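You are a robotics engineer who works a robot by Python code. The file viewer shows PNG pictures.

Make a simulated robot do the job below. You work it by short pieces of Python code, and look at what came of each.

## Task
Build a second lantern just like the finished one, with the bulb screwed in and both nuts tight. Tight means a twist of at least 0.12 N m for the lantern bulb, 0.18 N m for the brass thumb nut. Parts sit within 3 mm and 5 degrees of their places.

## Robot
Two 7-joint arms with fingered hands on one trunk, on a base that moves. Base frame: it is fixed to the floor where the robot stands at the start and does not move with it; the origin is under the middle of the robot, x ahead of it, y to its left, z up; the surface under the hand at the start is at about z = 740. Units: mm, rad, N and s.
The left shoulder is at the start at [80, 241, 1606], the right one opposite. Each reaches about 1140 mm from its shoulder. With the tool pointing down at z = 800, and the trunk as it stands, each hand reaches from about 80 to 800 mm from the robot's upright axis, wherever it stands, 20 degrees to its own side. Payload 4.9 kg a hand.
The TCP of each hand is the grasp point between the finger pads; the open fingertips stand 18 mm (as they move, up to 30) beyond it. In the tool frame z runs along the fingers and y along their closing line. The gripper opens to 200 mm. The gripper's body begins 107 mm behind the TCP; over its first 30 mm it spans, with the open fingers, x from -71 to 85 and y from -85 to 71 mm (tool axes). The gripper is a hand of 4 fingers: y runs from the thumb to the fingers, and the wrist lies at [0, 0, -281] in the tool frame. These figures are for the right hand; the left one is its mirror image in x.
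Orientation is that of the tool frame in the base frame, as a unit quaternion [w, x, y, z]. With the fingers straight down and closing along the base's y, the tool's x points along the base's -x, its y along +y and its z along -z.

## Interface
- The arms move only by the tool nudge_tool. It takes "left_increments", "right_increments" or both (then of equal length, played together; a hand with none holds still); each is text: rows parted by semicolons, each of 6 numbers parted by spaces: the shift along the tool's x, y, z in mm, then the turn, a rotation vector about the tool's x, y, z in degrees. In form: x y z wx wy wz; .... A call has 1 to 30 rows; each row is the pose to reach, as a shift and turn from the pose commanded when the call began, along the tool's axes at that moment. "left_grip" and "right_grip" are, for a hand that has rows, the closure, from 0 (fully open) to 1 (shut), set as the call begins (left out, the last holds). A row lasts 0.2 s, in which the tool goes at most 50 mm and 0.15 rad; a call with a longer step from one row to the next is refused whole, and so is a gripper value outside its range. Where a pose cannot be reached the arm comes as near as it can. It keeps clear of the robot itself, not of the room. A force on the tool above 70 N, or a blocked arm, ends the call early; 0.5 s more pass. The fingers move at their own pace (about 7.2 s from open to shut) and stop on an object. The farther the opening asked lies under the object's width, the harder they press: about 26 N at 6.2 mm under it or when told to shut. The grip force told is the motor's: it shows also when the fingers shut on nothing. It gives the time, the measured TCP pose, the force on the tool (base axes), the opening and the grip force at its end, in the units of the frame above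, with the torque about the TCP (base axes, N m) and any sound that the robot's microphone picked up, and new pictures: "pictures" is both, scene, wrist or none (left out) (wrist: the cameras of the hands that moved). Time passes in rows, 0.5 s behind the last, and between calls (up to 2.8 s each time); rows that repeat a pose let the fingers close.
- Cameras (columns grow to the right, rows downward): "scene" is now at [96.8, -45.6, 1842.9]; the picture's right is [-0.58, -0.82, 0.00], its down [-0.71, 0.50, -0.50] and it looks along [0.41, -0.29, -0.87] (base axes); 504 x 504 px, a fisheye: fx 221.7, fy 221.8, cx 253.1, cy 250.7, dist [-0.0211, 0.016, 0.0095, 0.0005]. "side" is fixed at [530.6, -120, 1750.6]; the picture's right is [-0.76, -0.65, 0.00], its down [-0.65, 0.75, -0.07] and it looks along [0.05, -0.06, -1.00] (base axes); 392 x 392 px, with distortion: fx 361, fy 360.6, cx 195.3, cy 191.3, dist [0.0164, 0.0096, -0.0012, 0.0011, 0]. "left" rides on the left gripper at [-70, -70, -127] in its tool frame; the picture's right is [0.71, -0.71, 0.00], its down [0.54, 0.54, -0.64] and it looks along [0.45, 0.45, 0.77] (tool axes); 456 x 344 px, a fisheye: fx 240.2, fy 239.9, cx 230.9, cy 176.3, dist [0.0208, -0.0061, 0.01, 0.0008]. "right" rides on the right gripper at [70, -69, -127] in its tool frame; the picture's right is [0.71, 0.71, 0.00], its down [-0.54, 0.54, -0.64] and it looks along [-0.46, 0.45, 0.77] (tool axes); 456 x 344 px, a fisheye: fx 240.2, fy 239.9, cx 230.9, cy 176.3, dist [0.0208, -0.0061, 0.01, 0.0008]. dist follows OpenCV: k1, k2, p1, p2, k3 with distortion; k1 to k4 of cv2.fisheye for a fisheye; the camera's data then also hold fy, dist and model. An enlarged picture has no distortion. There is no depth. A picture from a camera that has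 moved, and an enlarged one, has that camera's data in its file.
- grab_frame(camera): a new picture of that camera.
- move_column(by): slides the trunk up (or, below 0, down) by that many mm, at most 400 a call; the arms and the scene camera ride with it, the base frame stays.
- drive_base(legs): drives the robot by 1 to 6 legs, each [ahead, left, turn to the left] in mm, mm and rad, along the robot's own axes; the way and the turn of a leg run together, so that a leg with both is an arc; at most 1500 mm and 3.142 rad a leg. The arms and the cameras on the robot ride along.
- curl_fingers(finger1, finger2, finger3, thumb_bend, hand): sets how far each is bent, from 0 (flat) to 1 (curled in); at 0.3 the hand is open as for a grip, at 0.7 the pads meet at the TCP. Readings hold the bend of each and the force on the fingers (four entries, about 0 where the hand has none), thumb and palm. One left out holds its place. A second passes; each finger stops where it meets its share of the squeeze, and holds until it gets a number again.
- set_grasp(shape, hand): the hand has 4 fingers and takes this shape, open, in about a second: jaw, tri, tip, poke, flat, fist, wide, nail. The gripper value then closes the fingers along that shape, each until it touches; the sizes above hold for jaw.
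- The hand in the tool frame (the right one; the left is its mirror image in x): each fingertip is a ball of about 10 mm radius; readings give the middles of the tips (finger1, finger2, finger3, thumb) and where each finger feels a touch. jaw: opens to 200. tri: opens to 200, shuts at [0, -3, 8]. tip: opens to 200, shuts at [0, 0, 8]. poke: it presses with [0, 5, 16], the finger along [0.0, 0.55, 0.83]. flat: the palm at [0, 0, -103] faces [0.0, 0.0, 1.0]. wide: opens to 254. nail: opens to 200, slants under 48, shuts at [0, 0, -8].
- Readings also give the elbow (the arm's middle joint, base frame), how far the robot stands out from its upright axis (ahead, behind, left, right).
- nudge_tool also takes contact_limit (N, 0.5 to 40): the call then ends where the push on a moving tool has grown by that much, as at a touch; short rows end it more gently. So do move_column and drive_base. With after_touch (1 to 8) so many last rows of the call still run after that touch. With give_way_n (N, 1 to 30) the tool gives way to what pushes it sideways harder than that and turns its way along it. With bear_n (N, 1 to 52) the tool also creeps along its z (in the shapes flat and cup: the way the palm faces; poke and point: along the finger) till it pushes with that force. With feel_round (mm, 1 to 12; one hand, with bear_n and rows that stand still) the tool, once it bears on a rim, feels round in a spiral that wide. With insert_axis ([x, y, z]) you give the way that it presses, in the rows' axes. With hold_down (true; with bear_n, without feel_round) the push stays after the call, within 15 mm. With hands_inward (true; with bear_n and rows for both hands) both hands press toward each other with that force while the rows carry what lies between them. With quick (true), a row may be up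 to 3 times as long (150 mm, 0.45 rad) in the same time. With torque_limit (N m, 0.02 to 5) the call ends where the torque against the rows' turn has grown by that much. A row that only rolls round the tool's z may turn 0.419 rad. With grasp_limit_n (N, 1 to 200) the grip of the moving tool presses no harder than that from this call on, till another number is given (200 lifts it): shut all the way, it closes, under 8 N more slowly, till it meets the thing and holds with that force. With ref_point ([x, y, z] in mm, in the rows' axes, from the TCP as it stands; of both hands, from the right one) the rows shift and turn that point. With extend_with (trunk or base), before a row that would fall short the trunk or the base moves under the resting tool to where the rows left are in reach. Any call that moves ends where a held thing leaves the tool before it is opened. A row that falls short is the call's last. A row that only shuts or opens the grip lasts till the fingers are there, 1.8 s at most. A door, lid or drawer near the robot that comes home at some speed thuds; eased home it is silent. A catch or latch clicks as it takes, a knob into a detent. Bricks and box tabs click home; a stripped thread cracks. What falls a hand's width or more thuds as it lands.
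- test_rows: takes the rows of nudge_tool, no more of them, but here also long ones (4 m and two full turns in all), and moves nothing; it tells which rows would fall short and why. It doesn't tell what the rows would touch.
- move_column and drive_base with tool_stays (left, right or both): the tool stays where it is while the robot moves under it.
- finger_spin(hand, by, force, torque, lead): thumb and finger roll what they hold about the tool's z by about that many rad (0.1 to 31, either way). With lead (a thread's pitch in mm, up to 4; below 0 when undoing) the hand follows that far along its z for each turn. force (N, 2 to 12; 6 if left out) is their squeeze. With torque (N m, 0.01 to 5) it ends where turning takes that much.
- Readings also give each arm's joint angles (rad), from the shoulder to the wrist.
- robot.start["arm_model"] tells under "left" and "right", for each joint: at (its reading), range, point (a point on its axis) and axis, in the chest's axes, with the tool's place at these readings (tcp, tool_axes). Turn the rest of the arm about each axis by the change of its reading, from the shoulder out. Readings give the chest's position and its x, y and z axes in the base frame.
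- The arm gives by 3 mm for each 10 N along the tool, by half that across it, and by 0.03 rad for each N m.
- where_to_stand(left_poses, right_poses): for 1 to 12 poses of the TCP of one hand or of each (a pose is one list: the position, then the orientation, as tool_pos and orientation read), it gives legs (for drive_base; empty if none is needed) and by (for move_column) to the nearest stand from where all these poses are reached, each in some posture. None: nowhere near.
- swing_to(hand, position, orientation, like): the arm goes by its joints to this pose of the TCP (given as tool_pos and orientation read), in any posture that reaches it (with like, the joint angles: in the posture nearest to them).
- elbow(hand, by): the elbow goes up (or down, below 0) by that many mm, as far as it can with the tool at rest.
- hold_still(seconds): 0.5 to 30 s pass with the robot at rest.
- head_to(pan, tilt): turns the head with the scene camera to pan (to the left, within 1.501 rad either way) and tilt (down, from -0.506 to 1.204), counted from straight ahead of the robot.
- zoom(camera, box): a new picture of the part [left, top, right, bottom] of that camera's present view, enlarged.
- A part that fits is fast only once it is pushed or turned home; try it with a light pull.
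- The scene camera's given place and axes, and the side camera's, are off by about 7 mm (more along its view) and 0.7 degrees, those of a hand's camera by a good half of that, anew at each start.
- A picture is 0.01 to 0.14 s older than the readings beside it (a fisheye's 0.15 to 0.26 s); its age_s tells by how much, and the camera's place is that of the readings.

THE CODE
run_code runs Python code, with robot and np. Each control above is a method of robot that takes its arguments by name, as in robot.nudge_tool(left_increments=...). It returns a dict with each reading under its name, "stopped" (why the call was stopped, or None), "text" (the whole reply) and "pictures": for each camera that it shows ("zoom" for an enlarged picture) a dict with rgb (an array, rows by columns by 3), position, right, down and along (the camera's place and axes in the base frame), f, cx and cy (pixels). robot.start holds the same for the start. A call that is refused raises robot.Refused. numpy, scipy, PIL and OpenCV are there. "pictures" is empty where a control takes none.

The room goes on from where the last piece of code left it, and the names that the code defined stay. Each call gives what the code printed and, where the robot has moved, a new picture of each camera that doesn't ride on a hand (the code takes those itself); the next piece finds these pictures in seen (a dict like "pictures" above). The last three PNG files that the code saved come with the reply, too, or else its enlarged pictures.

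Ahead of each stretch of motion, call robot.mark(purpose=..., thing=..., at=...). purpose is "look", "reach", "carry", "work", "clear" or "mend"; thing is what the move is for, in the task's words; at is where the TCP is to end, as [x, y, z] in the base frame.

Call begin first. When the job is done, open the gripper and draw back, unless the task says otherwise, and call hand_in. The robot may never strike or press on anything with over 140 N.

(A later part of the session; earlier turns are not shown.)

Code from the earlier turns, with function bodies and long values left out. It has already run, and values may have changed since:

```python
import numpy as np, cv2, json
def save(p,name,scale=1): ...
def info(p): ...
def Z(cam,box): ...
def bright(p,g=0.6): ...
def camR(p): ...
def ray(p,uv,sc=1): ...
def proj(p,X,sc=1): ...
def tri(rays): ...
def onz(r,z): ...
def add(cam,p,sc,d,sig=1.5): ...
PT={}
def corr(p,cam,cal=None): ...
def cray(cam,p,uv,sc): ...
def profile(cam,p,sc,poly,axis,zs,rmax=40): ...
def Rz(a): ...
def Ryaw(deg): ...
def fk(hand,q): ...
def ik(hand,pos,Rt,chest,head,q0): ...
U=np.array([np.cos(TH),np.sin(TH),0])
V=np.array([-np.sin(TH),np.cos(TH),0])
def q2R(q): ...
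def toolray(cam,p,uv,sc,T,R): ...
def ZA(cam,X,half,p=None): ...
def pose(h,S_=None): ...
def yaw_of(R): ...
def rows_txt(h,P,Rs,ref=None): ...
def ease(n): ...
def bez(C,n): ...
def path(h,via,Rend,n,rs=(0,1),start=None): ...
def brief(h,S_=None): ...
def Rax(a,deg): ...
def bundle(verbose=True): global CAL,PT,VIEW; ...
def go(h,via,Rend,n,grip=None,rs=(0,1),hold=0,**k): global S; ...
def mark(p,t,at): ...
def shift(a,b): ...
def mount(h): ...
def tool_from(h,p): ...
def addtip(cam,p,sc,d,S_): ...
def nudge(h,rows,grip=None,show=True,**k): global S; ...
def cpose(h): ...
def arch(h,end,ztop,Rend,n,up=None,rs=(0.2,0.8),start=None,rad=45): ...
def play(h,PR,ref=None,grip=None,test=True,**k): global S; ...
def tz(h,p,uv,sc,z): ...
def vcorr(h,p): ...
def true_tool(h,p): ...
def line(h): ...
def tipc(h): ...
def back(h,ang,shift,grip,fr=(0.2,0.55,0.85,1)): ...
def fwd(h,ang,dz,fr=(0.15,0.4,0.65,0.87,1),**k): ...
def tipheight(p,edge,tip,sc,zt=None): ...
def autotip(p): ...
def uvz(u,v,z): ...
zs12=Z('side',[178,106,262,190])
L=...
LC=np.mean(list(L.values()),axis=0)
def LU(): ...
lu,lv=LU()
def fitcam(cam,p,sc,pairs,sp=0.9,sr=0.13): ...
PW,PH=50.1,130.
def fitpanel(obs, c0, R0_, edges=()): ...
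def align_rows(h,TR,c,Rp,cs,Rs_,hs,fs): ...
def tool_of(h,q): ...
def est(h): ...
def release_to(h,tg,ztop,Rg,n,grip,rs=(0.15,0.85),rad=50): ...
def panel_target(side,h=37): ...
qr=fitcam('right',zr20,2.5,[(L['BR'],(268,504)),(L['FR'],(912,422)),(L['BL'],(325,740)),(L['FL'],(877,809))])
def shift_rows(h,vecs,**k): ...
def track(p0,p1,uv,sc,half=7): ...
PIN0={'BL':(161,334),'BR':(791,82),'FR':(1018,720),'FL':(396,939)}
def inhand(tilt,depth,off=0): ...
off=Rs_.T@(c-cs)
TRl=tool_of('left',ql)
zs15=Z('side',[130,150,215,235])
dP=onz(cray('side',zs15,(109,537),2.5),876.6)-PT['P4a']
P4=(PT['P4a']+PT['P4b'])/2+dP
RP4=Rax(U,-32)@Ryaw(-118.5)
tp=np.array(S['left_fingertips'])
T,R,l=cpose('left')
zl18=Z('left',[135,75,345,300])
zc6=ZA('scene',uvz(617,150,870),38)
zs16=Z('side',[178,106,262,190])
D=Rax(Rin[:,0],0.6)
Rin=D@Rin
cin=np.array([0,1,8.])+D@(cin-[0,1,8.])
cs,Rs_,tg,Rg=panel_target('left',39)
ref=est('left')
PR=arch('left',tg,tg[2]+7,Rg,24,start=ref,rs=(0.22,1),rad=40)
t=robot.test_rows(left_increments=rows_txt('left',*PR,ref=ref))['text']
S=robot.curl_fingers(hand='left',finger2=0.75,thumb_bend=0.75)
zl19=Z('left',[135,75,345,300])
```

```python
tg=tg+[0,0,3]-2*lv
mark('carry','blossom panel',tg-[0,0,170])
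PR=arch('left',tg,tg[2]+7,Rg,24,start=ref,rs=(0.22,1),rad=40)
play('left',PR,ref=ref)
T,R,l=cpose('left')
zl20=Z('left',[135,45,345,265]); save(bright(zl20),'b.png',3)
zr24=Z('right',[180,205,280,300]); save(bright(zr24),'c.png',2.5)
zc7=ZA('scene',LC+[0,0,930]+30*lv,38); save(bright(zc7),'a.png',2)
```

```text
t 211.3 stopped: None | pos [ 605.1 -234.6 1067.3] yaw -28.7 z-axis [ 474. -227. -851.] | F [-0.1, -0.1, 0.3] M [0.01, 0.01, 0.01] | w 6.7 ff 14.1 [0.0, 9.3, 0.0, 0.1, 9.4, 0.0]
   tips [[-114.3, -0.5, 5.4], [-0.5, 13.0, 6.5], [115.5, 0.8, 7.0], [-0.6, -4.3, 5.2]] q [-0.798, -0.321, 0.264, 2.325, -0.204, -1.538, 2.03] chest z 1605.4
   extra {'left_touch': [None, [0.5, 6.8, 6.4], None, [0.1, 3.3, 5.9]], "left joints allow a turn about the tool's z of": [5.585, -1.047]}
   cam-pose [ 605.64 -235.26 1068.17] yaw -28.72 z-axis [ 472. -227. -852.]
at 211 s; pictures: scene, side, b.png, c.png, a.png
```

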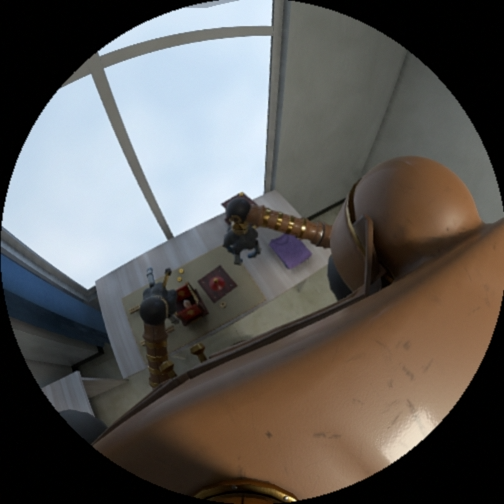

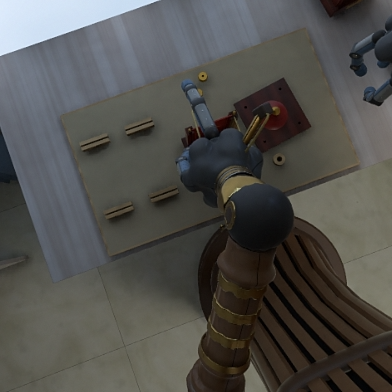

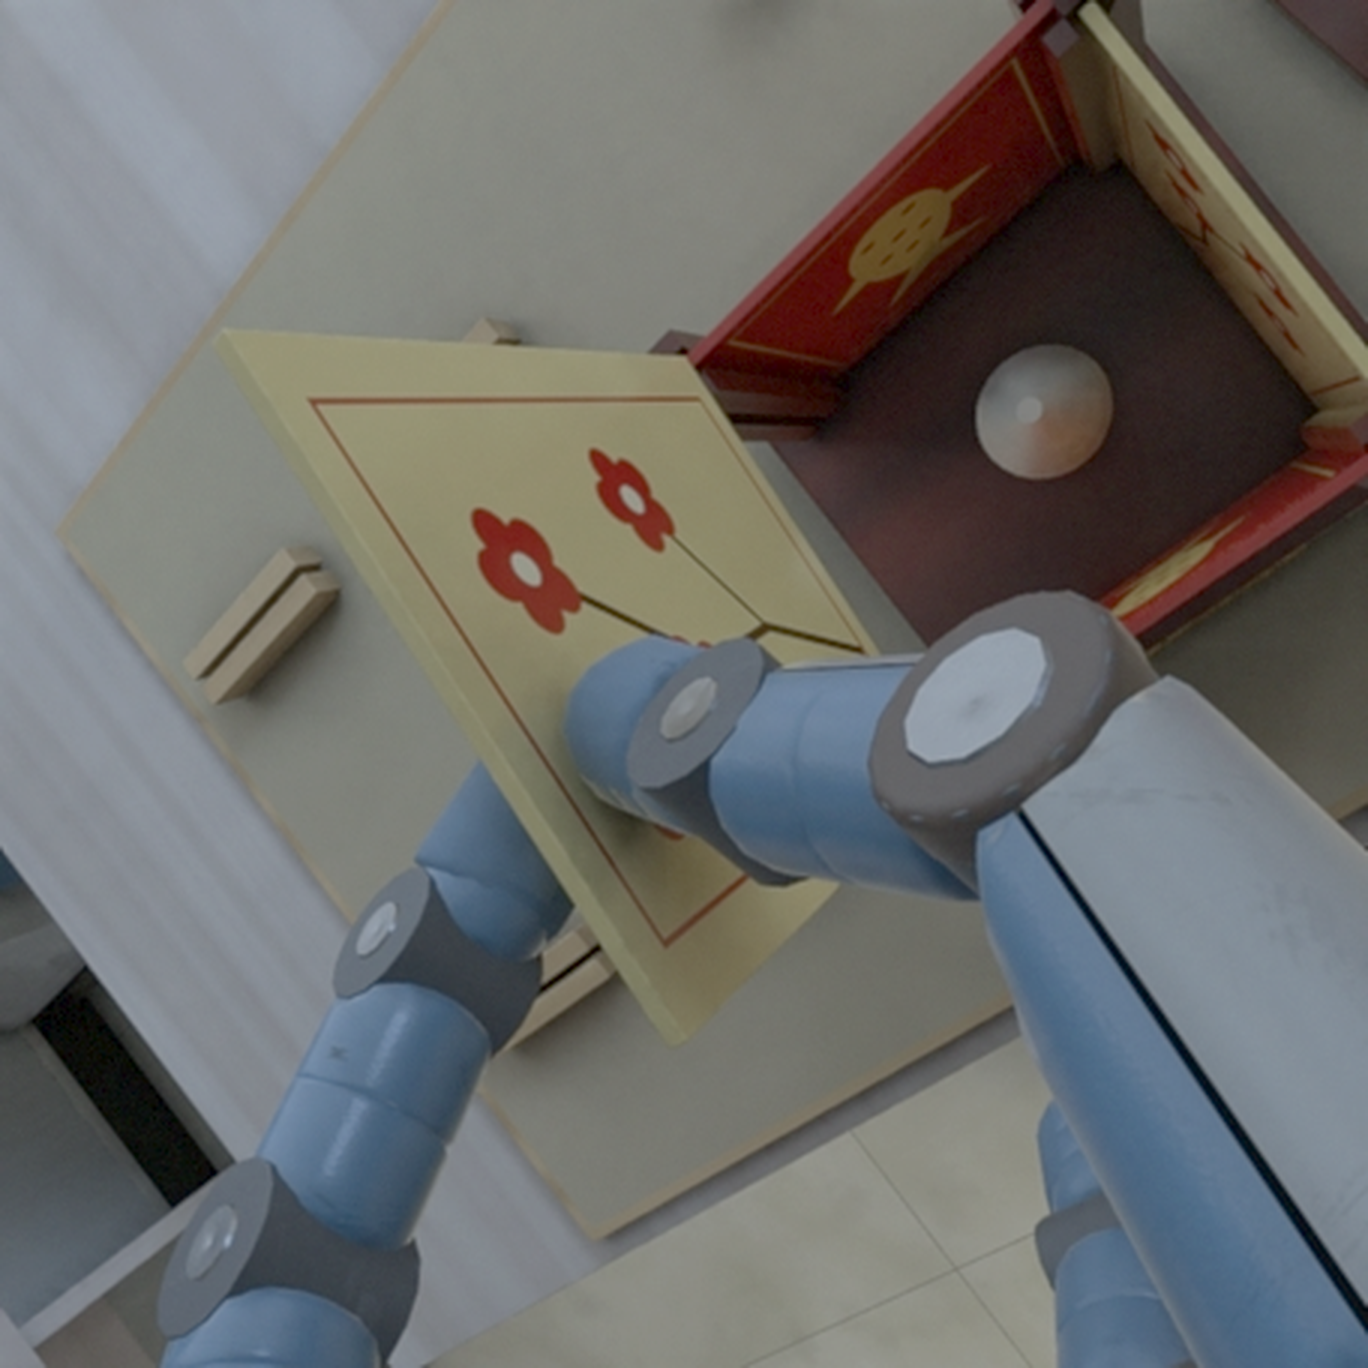

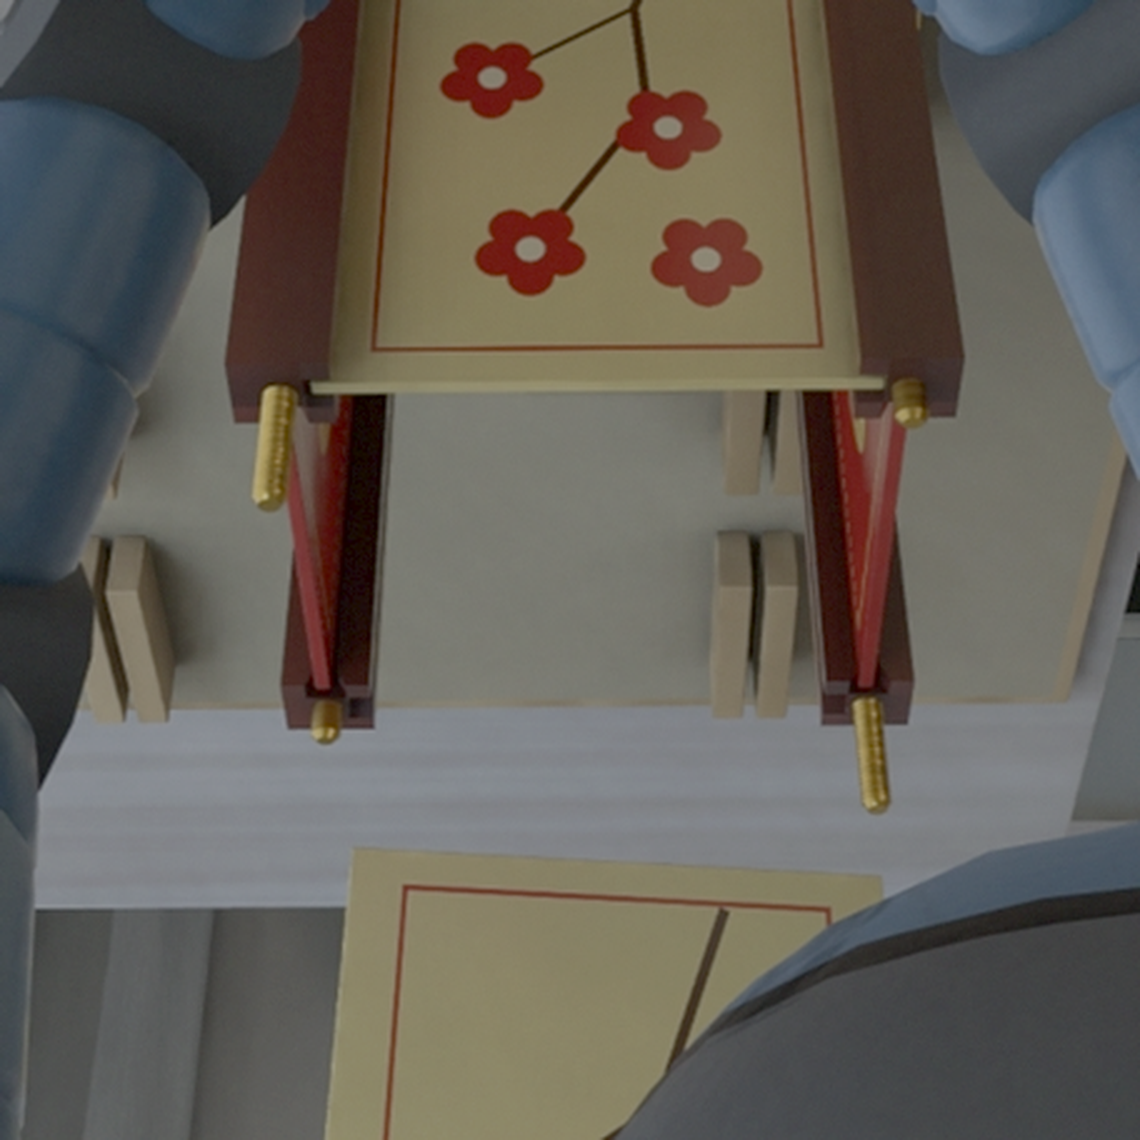

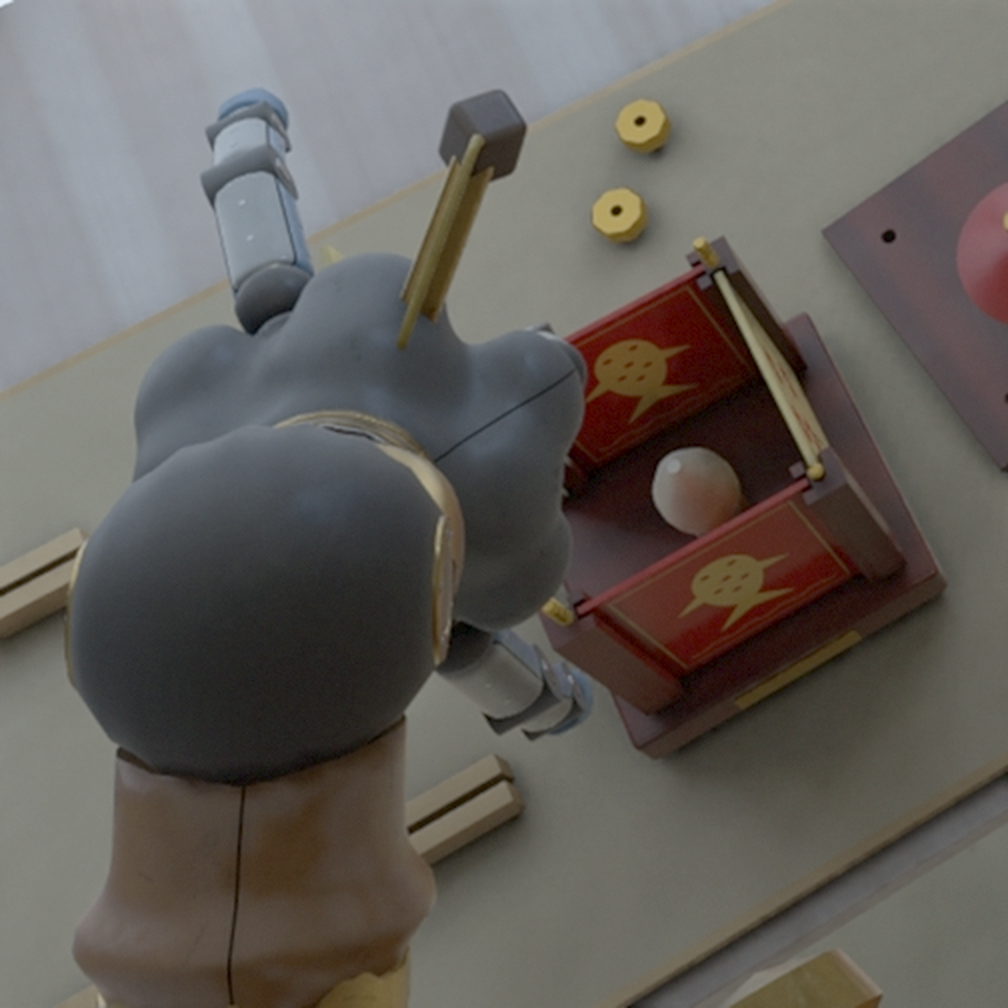

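```python
zl21=Z('left',[230,10,385,160]); save(bright(zl21),'a.png',2.5)
print(proj(corr(zl21,'left'),[L['BR'],L['FR'],L['tip']],2.5))
```

```text
[[450.25 339.18]
 [815.35 818.99]
 [417.8  802.13]]
at 211 s; pictures: a.png
```

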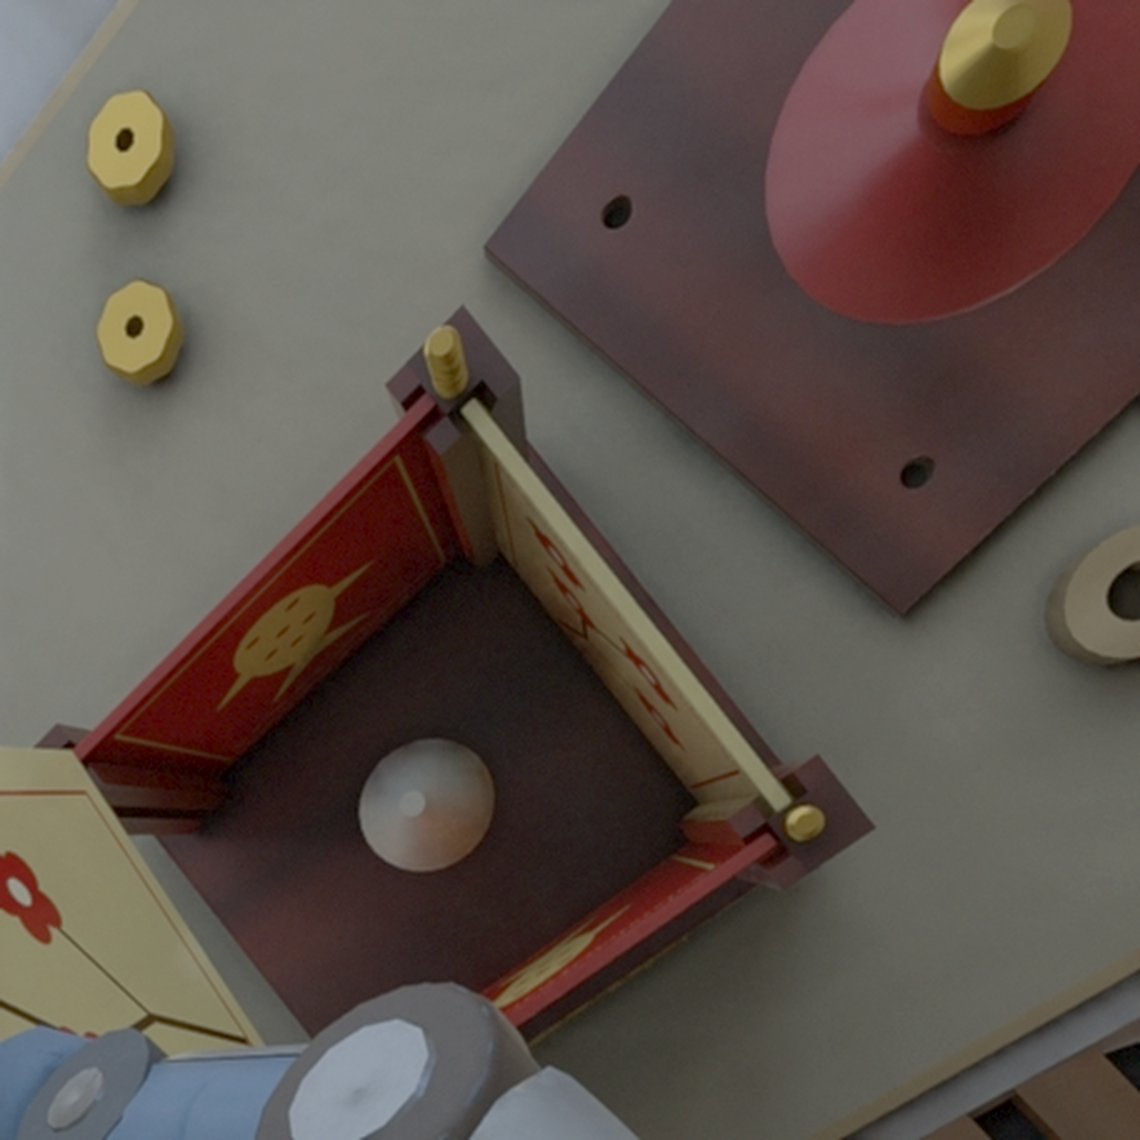

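```python
def samepose(q,p): d=dict(p); d.update({k:q[k] for k in ('position','right','down','along')}); return d
q21=fitcam('left',zl21,2.5,[(L['BR'],(442,340)),(L['FR'],(807,820)),(L['tip'],(413,803)),(PT['h1'],(617,212)),(PT['h4'],(918,472)),(PT['n1'],(125,139)),(PT['n2'],(134,326))])
ql=samepose(q21,zl20)
lobs=[((PW,-1.5,0),(690,356)),((PW,-1.5,PH),(227,326)),((PW,1.5,PH),(215,344)),((-PW,-1.5,PH),(686,1039)),((-PW,1.5,PH),(670,1047))]
c,Rp=fitpanel([(ql,3,m,uv) for m,uv in lobs]+[(qr,2.5,(PW,-1.5,0),(354,848)),(qr,2.5,(-PW,-1.5,0),(881,876))],cs,Rs_,[(qr,2.5,(PW,-1.5,0),(325,1130)),(ql,3,(-PW,-1.5,0),(836,889))])
off=Rs_.T@(c-cs); assert abs(off[0])<8 and abs(off[1])<10
TRl=tool_of('left',ql)
PR=align_rows('left',TRl,c,Rp,cs,Rs_,[off[2]-2,off[2]-5,off[2]-8,30,27],[.2,.55,.85,1,1])
play('left',PR,ref=TRl)
zl22=Z('left',[135,45,345,265]); save(bright(zl22),'b.png',3)
zl23=Z('left',[230,10,385,160]); save(bright(zl23),'a.png',2.5)
zr25=Z('right',[180,205,280,300]); save(bright(zr25),'c.png',2.5)
```

```text
left view corr [ 1.22  0.21 -0.26  0.05  0.   -0.02] res [0.23 0.14 0.11 0.09 0.13 0.13 0.1 ]
res [0.42 0.04 0.13 0.17 0.17 0.18 0.12] [-0.51  0.03] dH -0.4341566708545459
bottom offset (width,normal,up) [ -3.72 -11.53  40.6 ] rot deg [-4.72  1.82 -4.22] sd [0.2  0.27 0.24] [0.15 0.14 0.19]
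Traceback (most recent call last):
  File "code57", line 6, in <module>
    off=Rs_.T@(c-cs); assert abs(off[0])<8 and abs(off[1])<10
                             ^^^^^^^^^^^^^^^^^^^^^^^^^^^^^^^^
AssertionError
at 211 s; pictures: none, as the robot has not moved
```

```python
TRl=tool_of('left',ql)
PR=align_rows('left',TRl,c,Rp,cs,Rs_,[40,38,36,33,31,29,27],[.1,.3,.55,.8,.95,1,1])
play('left',PR,ref=TRl)
zl22=Z('left',[135,45,345,265]); save(bright(zl22),'b.png',3)
zl23=Z('left',[230,10,385,160]); save(bright(zl23),'a.png',2.5)
zr25=Z('right',[180,205,280,300]); save(bright(zr25),'c.png',2.5)
```

```text
t 212.9 stopped: None | pos [ 605.6 -235.4 1053.8] yaw -23.9 z-axis [ 548. -138. -825.] | F [0.4, 0.6, -0.1] M [-0.05, 0.01, 0.01] | w 6.7 ff 13.6 [0.0, 9.4, 0.0, 0.0, 9.5, 0.0]
   tips [[-114.3, -0.5, 5.4], [-0.5, 13.0, 6.5], [115.5, 0.8, 7.0], [-0.6, -4.3, 5.2]] q [-0.82, -0.312, 0.201, 2.265, -0.374, -1.536, 2.138] chest z 1605.4
   extra {'left_touch': [None, [1.0, 6.4, 5.8], None, [0.0, 3.5, 6.1]], "left joints allow a turn about the tool's z of": [5.585, -0.873]}
at 213 s; pictures: scene, side, b.png, a.png, c.png
```

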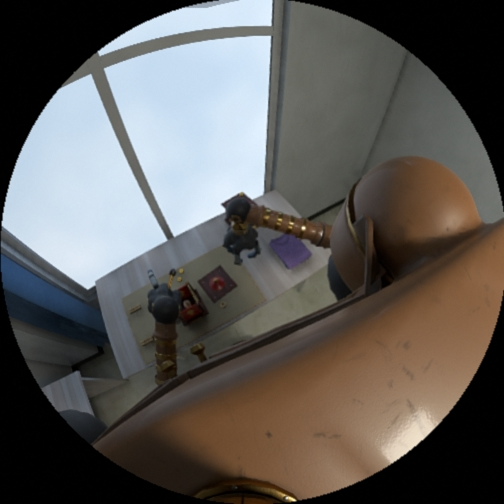

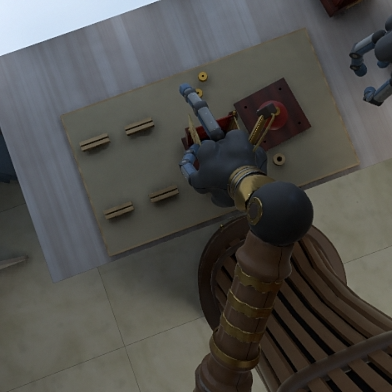

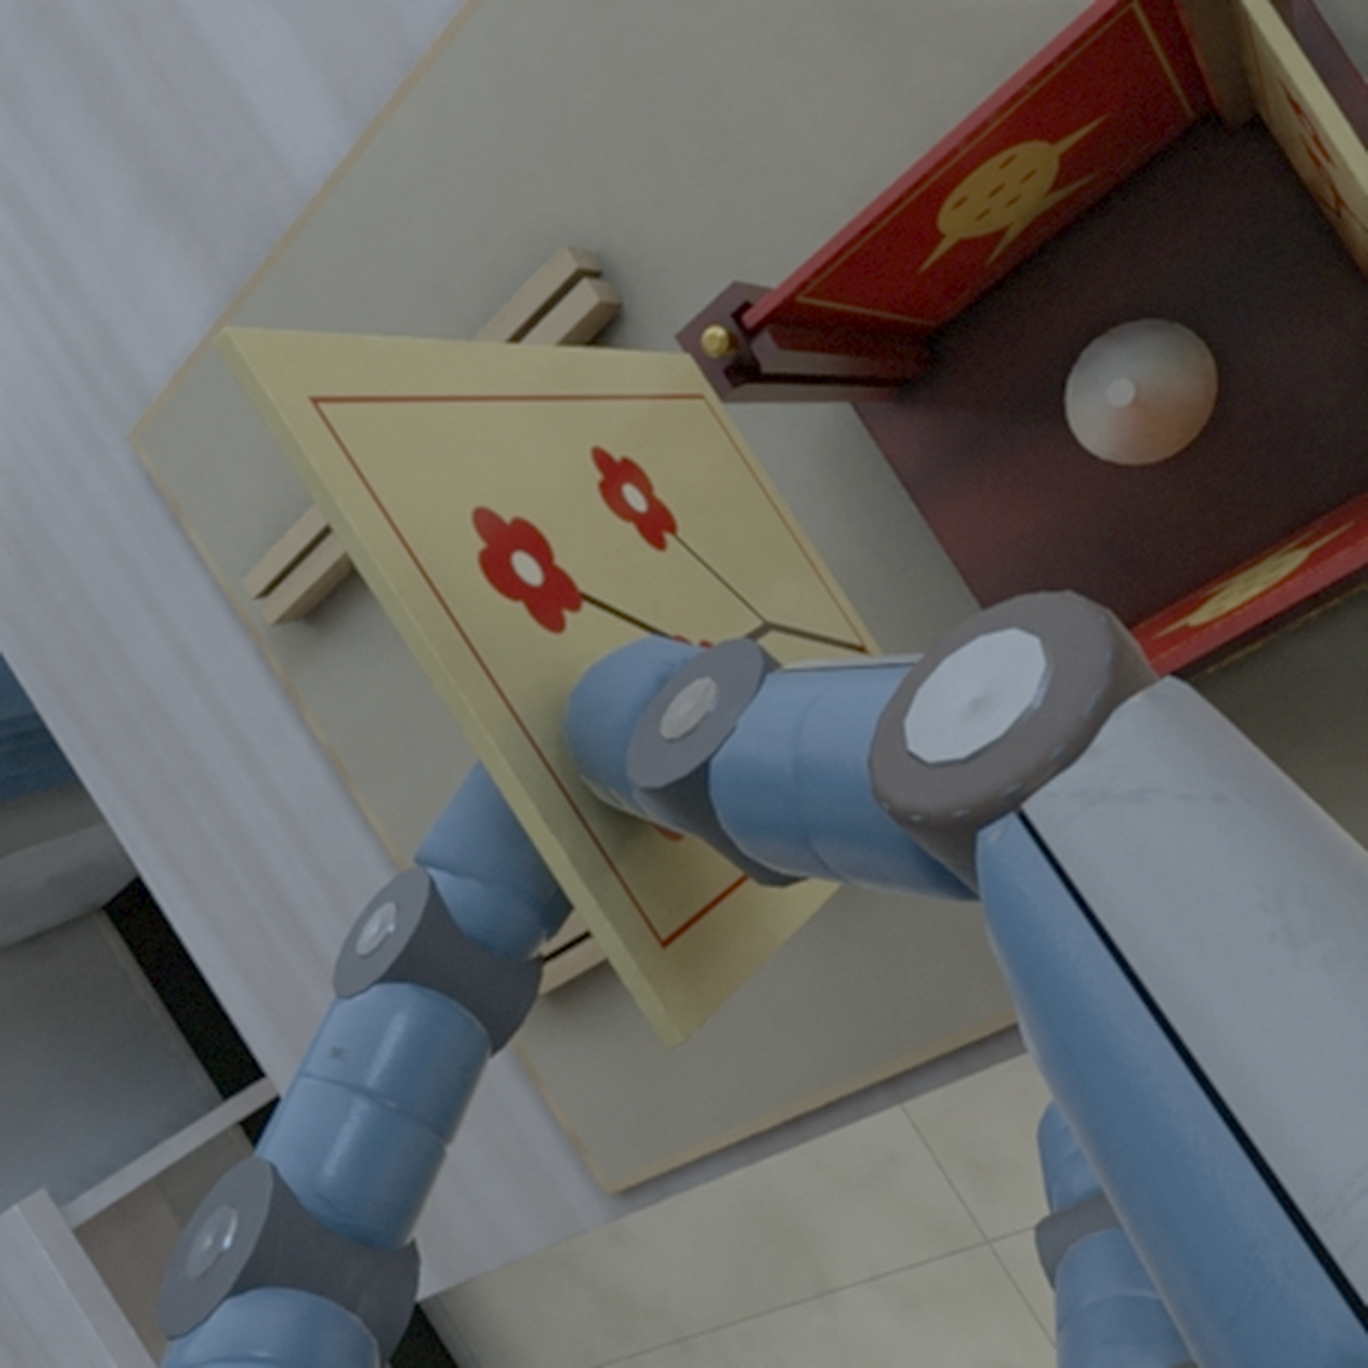

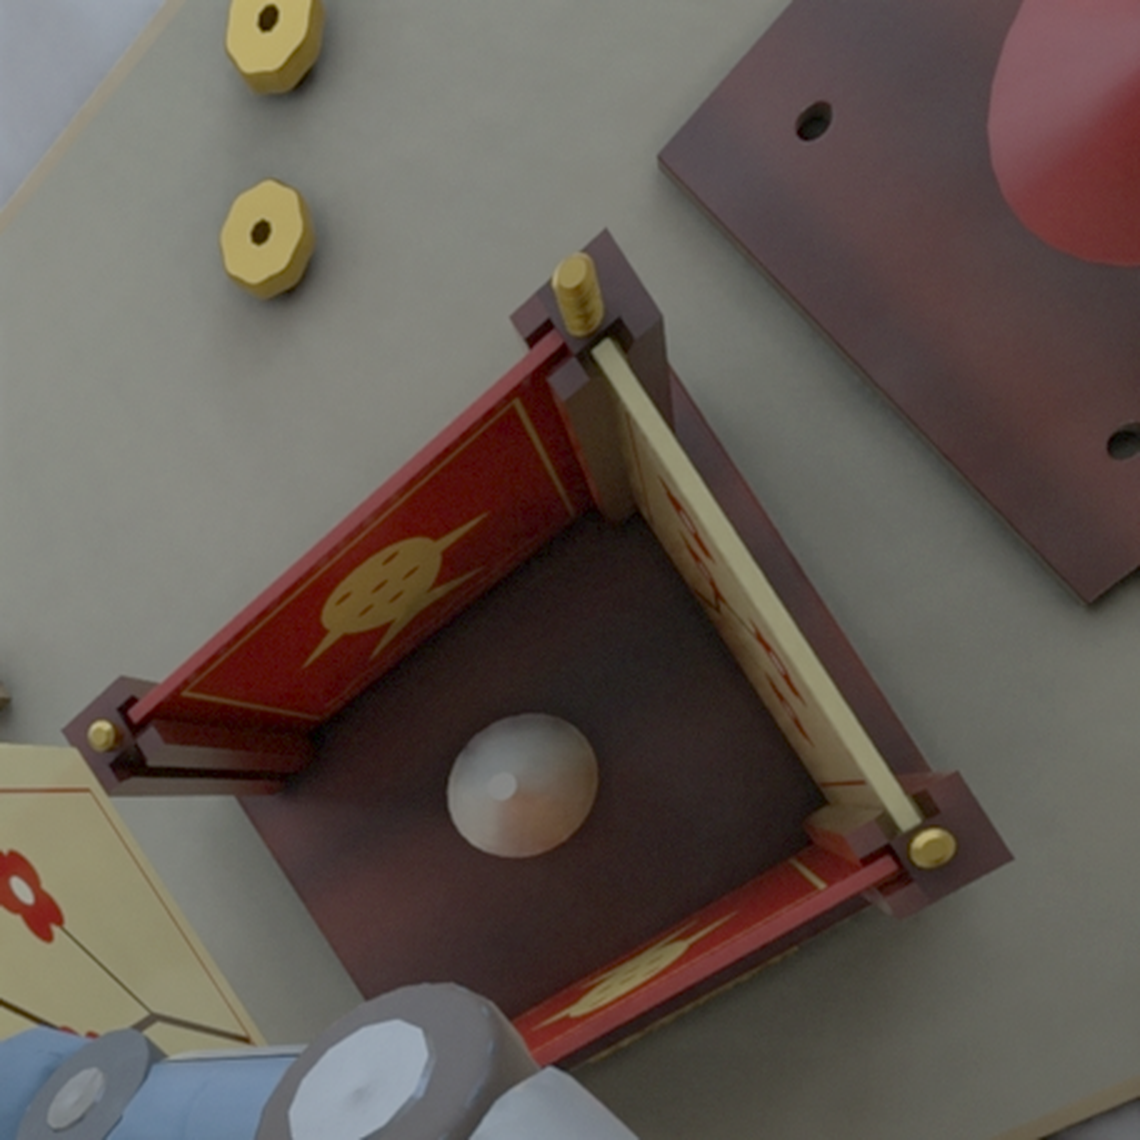

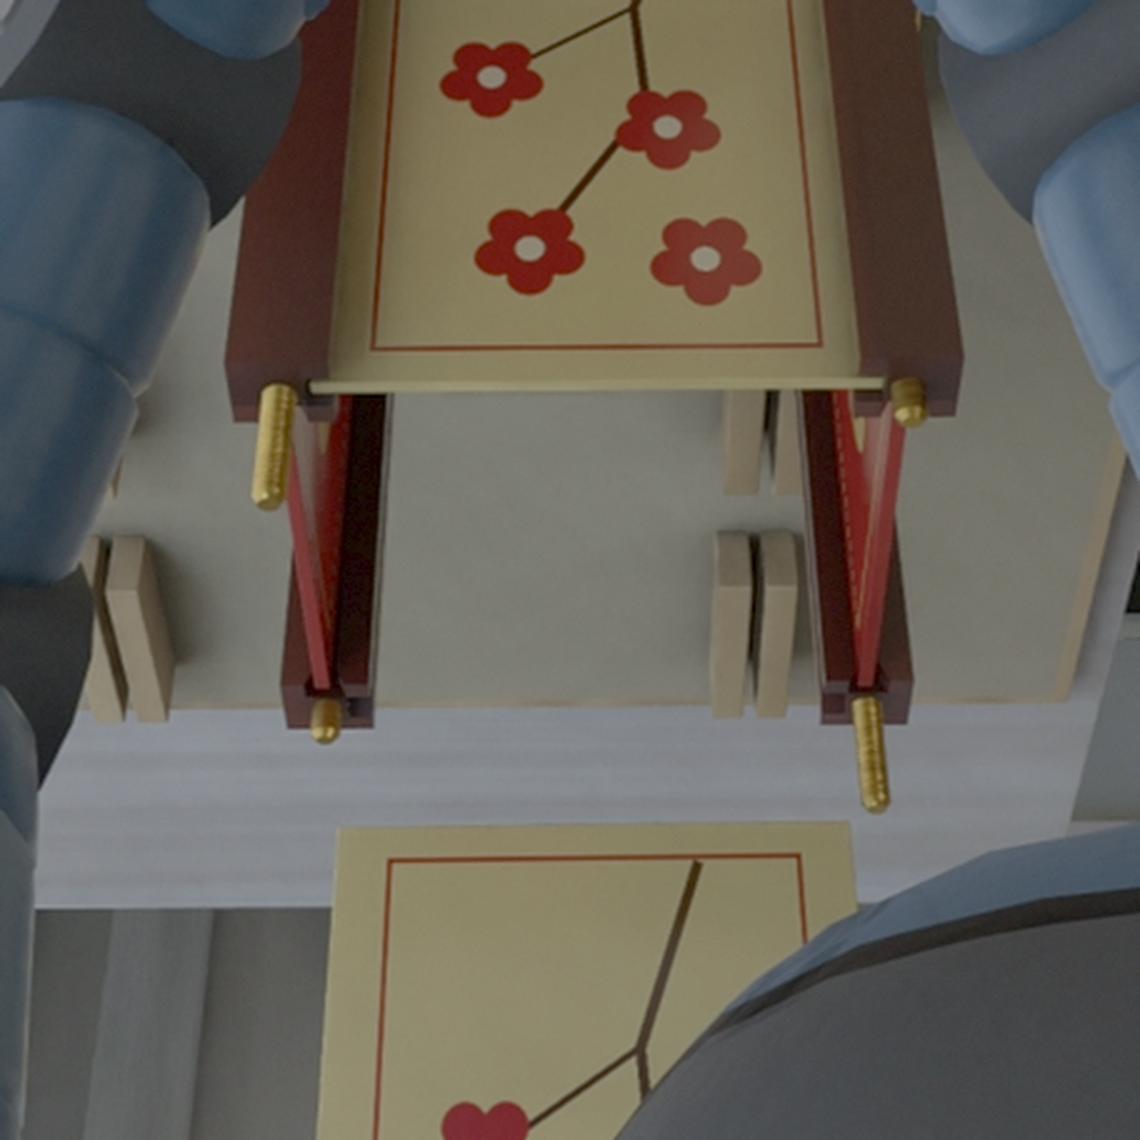

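```python
q21=fitcam('left',zl23,2.5,[(L['BR'],(573,273)),(L['FR'],(933,845)),(L['BL'],(100,734)),(L['tip'],(503,787)),(PT['h1'],(815,121)),(PT['n2'],(261,232))])
ql=samepose(q21,zl22)
lobs=[((PW,-1.5,0),(692,354)),((PW,-1.5,PH),(228,325)),((PW,1.5,PH),(216,343)),((-PW,-1.5,PH),(685,1040)),((-PW,1.5,PH),(669,1048))]
c,Rp=fitpanel([(ql,3,m,uv) for m,uv in lobs]+[(qr,2.5,(PW,-1.5,0),(339,828)),(qr,2.5,(-PW,-1.5,0),(850,822))],cs,Rs_,[(qr,2.5,(PW,-1.5,0),(317,1130)),(ql,3,(-PW,-1.5,0),(838,889))])
off=Rs_.T@(c-cs); assert abs(off[0])<3 and abs(off[1])<4
TRl=tool_of('left',ql)
PR=align_rows('left',TRl,c,Rp,cs,Rs_,[24,19,13,7,3.5],[.6,1,1,1,1])
play('left',PR,ref=TRl,contact_limit=3)
zl24=Z('left',[135,45,345,265]); save(bright(zl24),'b.png',3)
zl25=Z('left',[230,10,395,170]); save(bright(zl25),'a.png',2.5)
zr26=Z('right',[180,205,280,300]); save(bright(zr26),'c.png',2.5)
```

```text
left view corr [-0.24  0.84 -1.62  0.05 -0.01 -0.  ] res [0.17 0.34 0.22 0.27 0.08 0.11]
res [0.26 0.04 0.15 0.16 0.17 0.17 0.15] [-0.51  0.15] dH -0.41059549162372094
bottom offset (width,normal,up) [ 0.6   0.64 27.83] rot deg [-0.19 -0.22  0.18] sd [0.22 0.3  0.26] [0.15 0.14 0.19]
t 214.4 stopped: None | pos [ 606.  -234.8 1029.3] yaw -24.5 z-axis [ 541. -138. -829.] | F [0.1, 0.9, 0.5] M [0.0, 0.0, 0.01] | w 6.7 ff 14.2 [0.0, 9.3, 0.0, 0.0, 9.5, 0.1]
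   tips [[-114.3, -0.5, 5.4], [-0.5, 13.0, 6.5], [115.5, 0.8, 7.0], [-0.6, -4.3, 5.2]] q [-0.813, -0.323, 0.192, 2.218, -0.372, -1.487, 2.15] chest z 1605.4
   extra {'left_touch': [None, [0.5, 5.9, 6.1], None, [-0.2, 3.0, 6.2]], "left joints allow a turn about the tool's z of": [5.585, -0.873]}
at 214 s; pictures: scene, side, b.png, a.png, c.png
```

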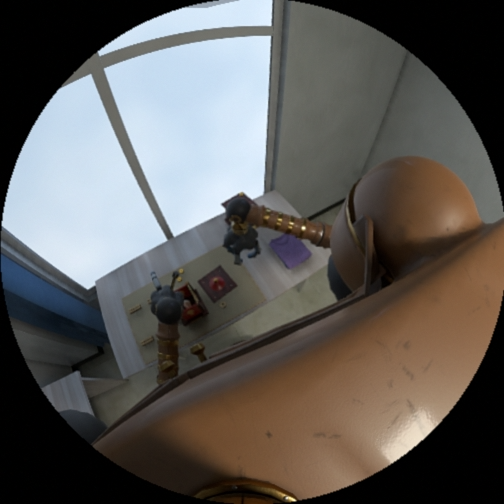

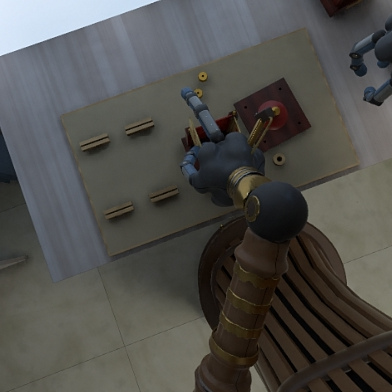

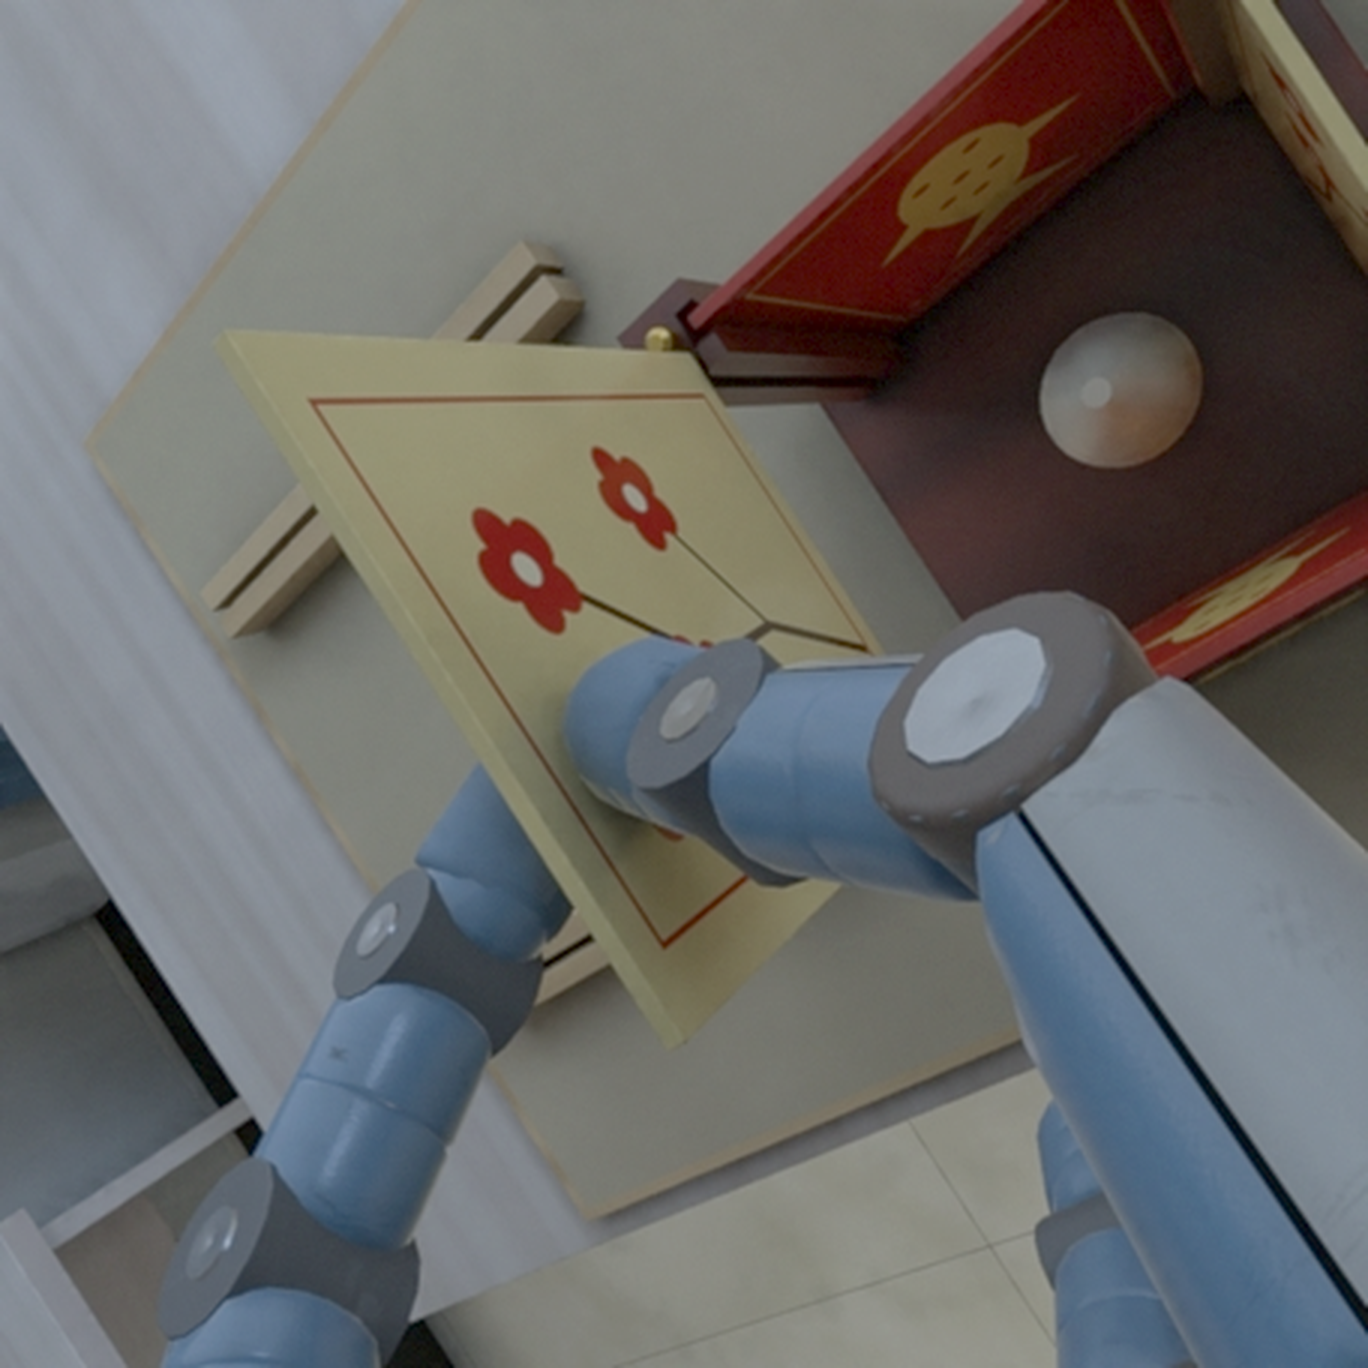

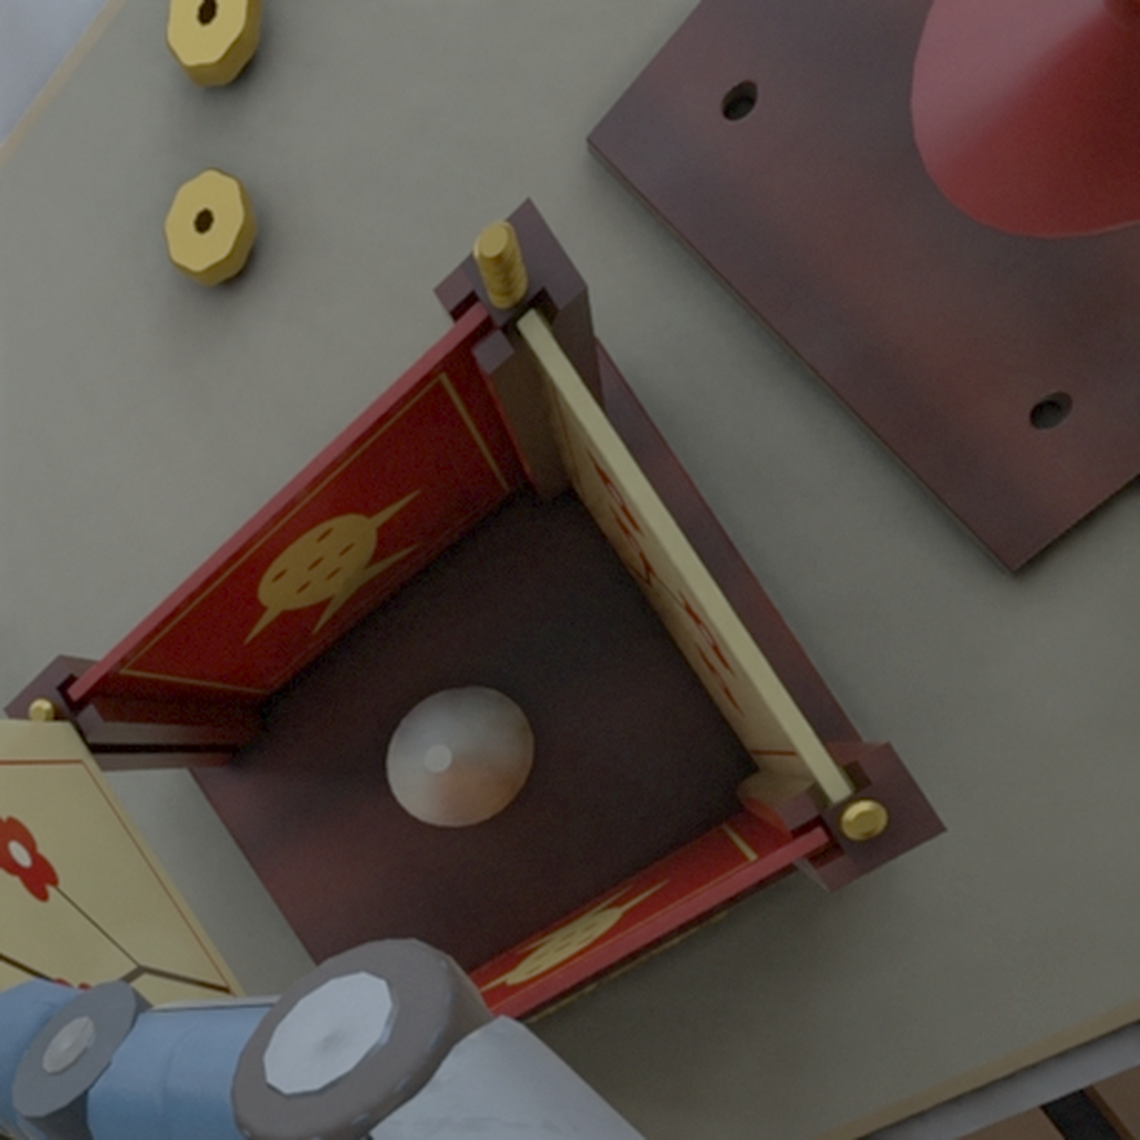

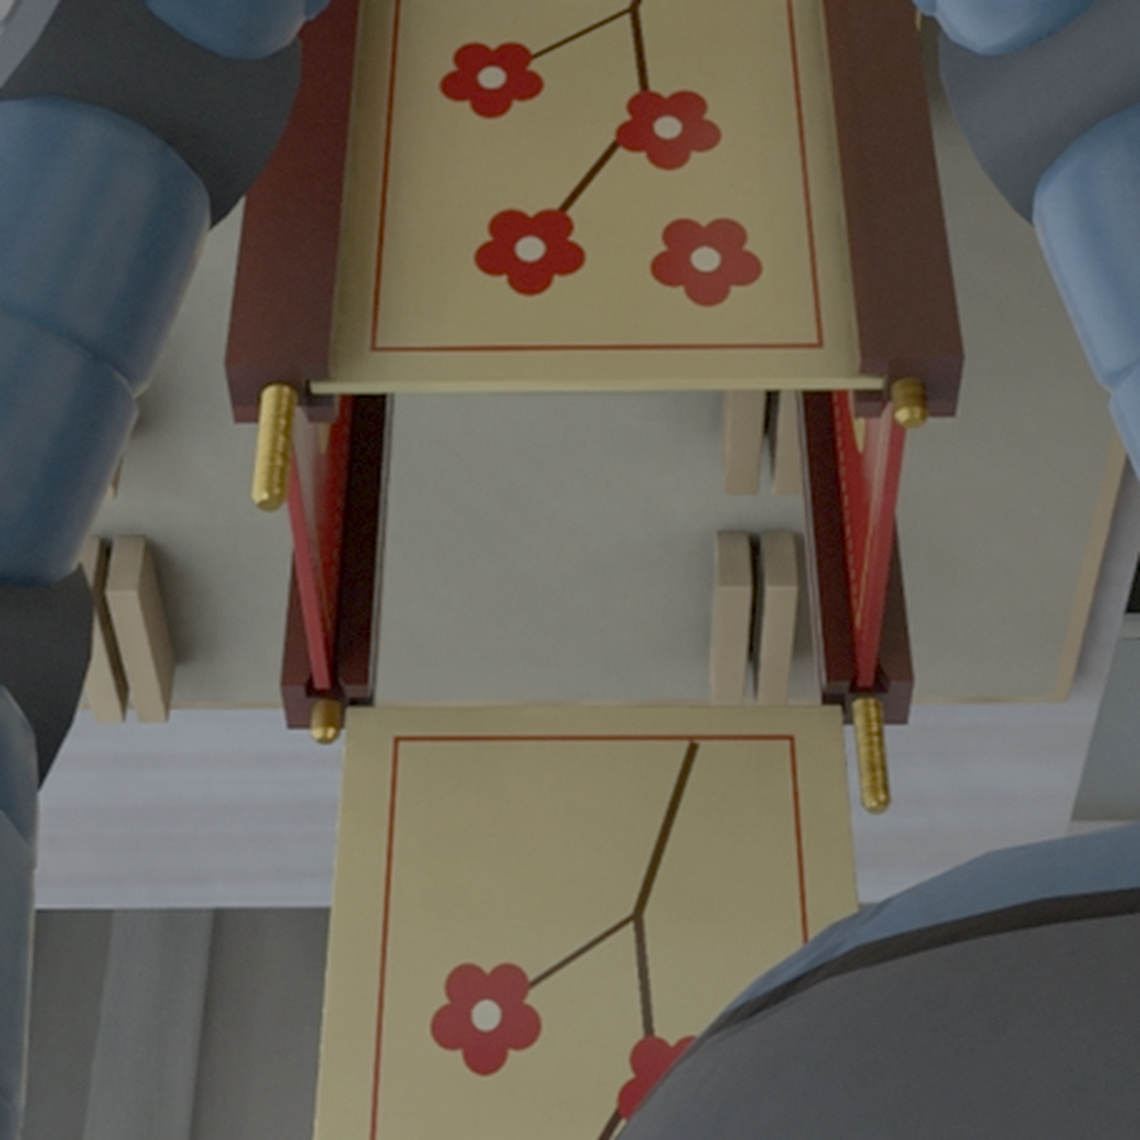

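```python
q21=fitcam('left',zl25,2.5,[(L['BR'],(494,242)),(L['FR'],(865,818)),(L['BL'],(39,709)),(L['tip'],(439,758)),(PT['h1'],(740,101)),(PT['n2'],(205,221))])
ql=samepose(q21,zl24)
lobs=[((PW,-1.5,0),(692,353)),((PW,-1.5,PH),(227,327)),((PW,1.5,PH),(214,345)),((-PW,-1.5,PH),(686,1041)),((-PW,1.5,PH),(670,1049))]
c,Rp=fitpanel([(ql,3,m,uv) for m,uv in lobs]+[(qr,2.5,(PW,-1.5,0),(347,707)),(qr,2.5,(-PW,-1.5,0),(841,705))],cs,Rs_,[(qr,2.5,(PW,-1.5,0),(314,1130)),(ql,3,(-PW,-1.5,0),(839,889))])
off=Rs_.T@(c-cs); assert abs(off[0])<1.5 and abs(off[1])<2.3
TRl=tool_of('left',ql)
hs=[2.5,1,-1,-4,-8,-15,-30,-50,-70,-90,-110,-122,-126,-128,-129.5,-131]
PR=align_rows('left',TRl,c,Rp,cs,Rs_,hs,[.6]+[1]*15)
play('left',PR,ref=TRl,contact_limit=3.5)
T,R,l=cpose('left'); print(PR[0][-1])
save(bright(l),'b.png',2)
zr27=Z('right',[180,205,280,300]); save(bright(zr27),'c.png',2.5)
```

```text
left view corr [ 0.92  0.05 -0.62  0.02  0.06 -0.16] res [0.34 0.17 0.64 0.31 0.11 0.17]
res [0.33 0.05 0.15 0.2  0.19 0.28 0.15] [-0.71  0.27] dH -0.09038340276389135
bottom offset (width,normal,up) [ 0.41 -1.04  4.18] rot deg [-0.06  0.08 -0.1 ] sd [0.23 0.3  0.28] [0.15 0.14 0.19]
t 221.0 stopped: stopped in row 15 (left hand): the force on the tool changed by as much as was asked; the commanded pose now lies on the row's line, as far along as the tool got | pos [ 606.9 -234.7  899.2] yaw -23.8 z-axis [ 546. -133. -827.] | F [-1.3, -0.7, -0.8] M [0.02, 0.01, -0.03] | w 7.1 ff 13.7 [0.0, 9.5, 0.0, 0.0, 11.3, 0.0]
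   tips [[-114.3, -0.5, 5.4], [0.3, 14.2, 6.9], [115.5, 0.8, 7.0], [0.4, -3.2, 4.4]] q [-0.833, -0.346, 0.183, 1.916, -0.414, -1.197, 2.313] chest z 1605.2
   extra {'left_touch': [None, [0.3, 7.5, 5.8], None, [-0.3, 4.7, 4.7]], "left joints allow a turn about the tool's z of": [5.76, -0.873], 'stopped in row 15 (left hand)': "the force on the tool changed by as much as was asked; the commanded pose now lies on the row's line, as far along as the tool got"}
   cam-pose [ 605.71 -235.58  899.51] yaw -24.00 z-axis [ 545. -136. -827.]
[ 604.8  -235.34  895.92]
at 221 s; pictures: scene, side, b.png, c.png
```

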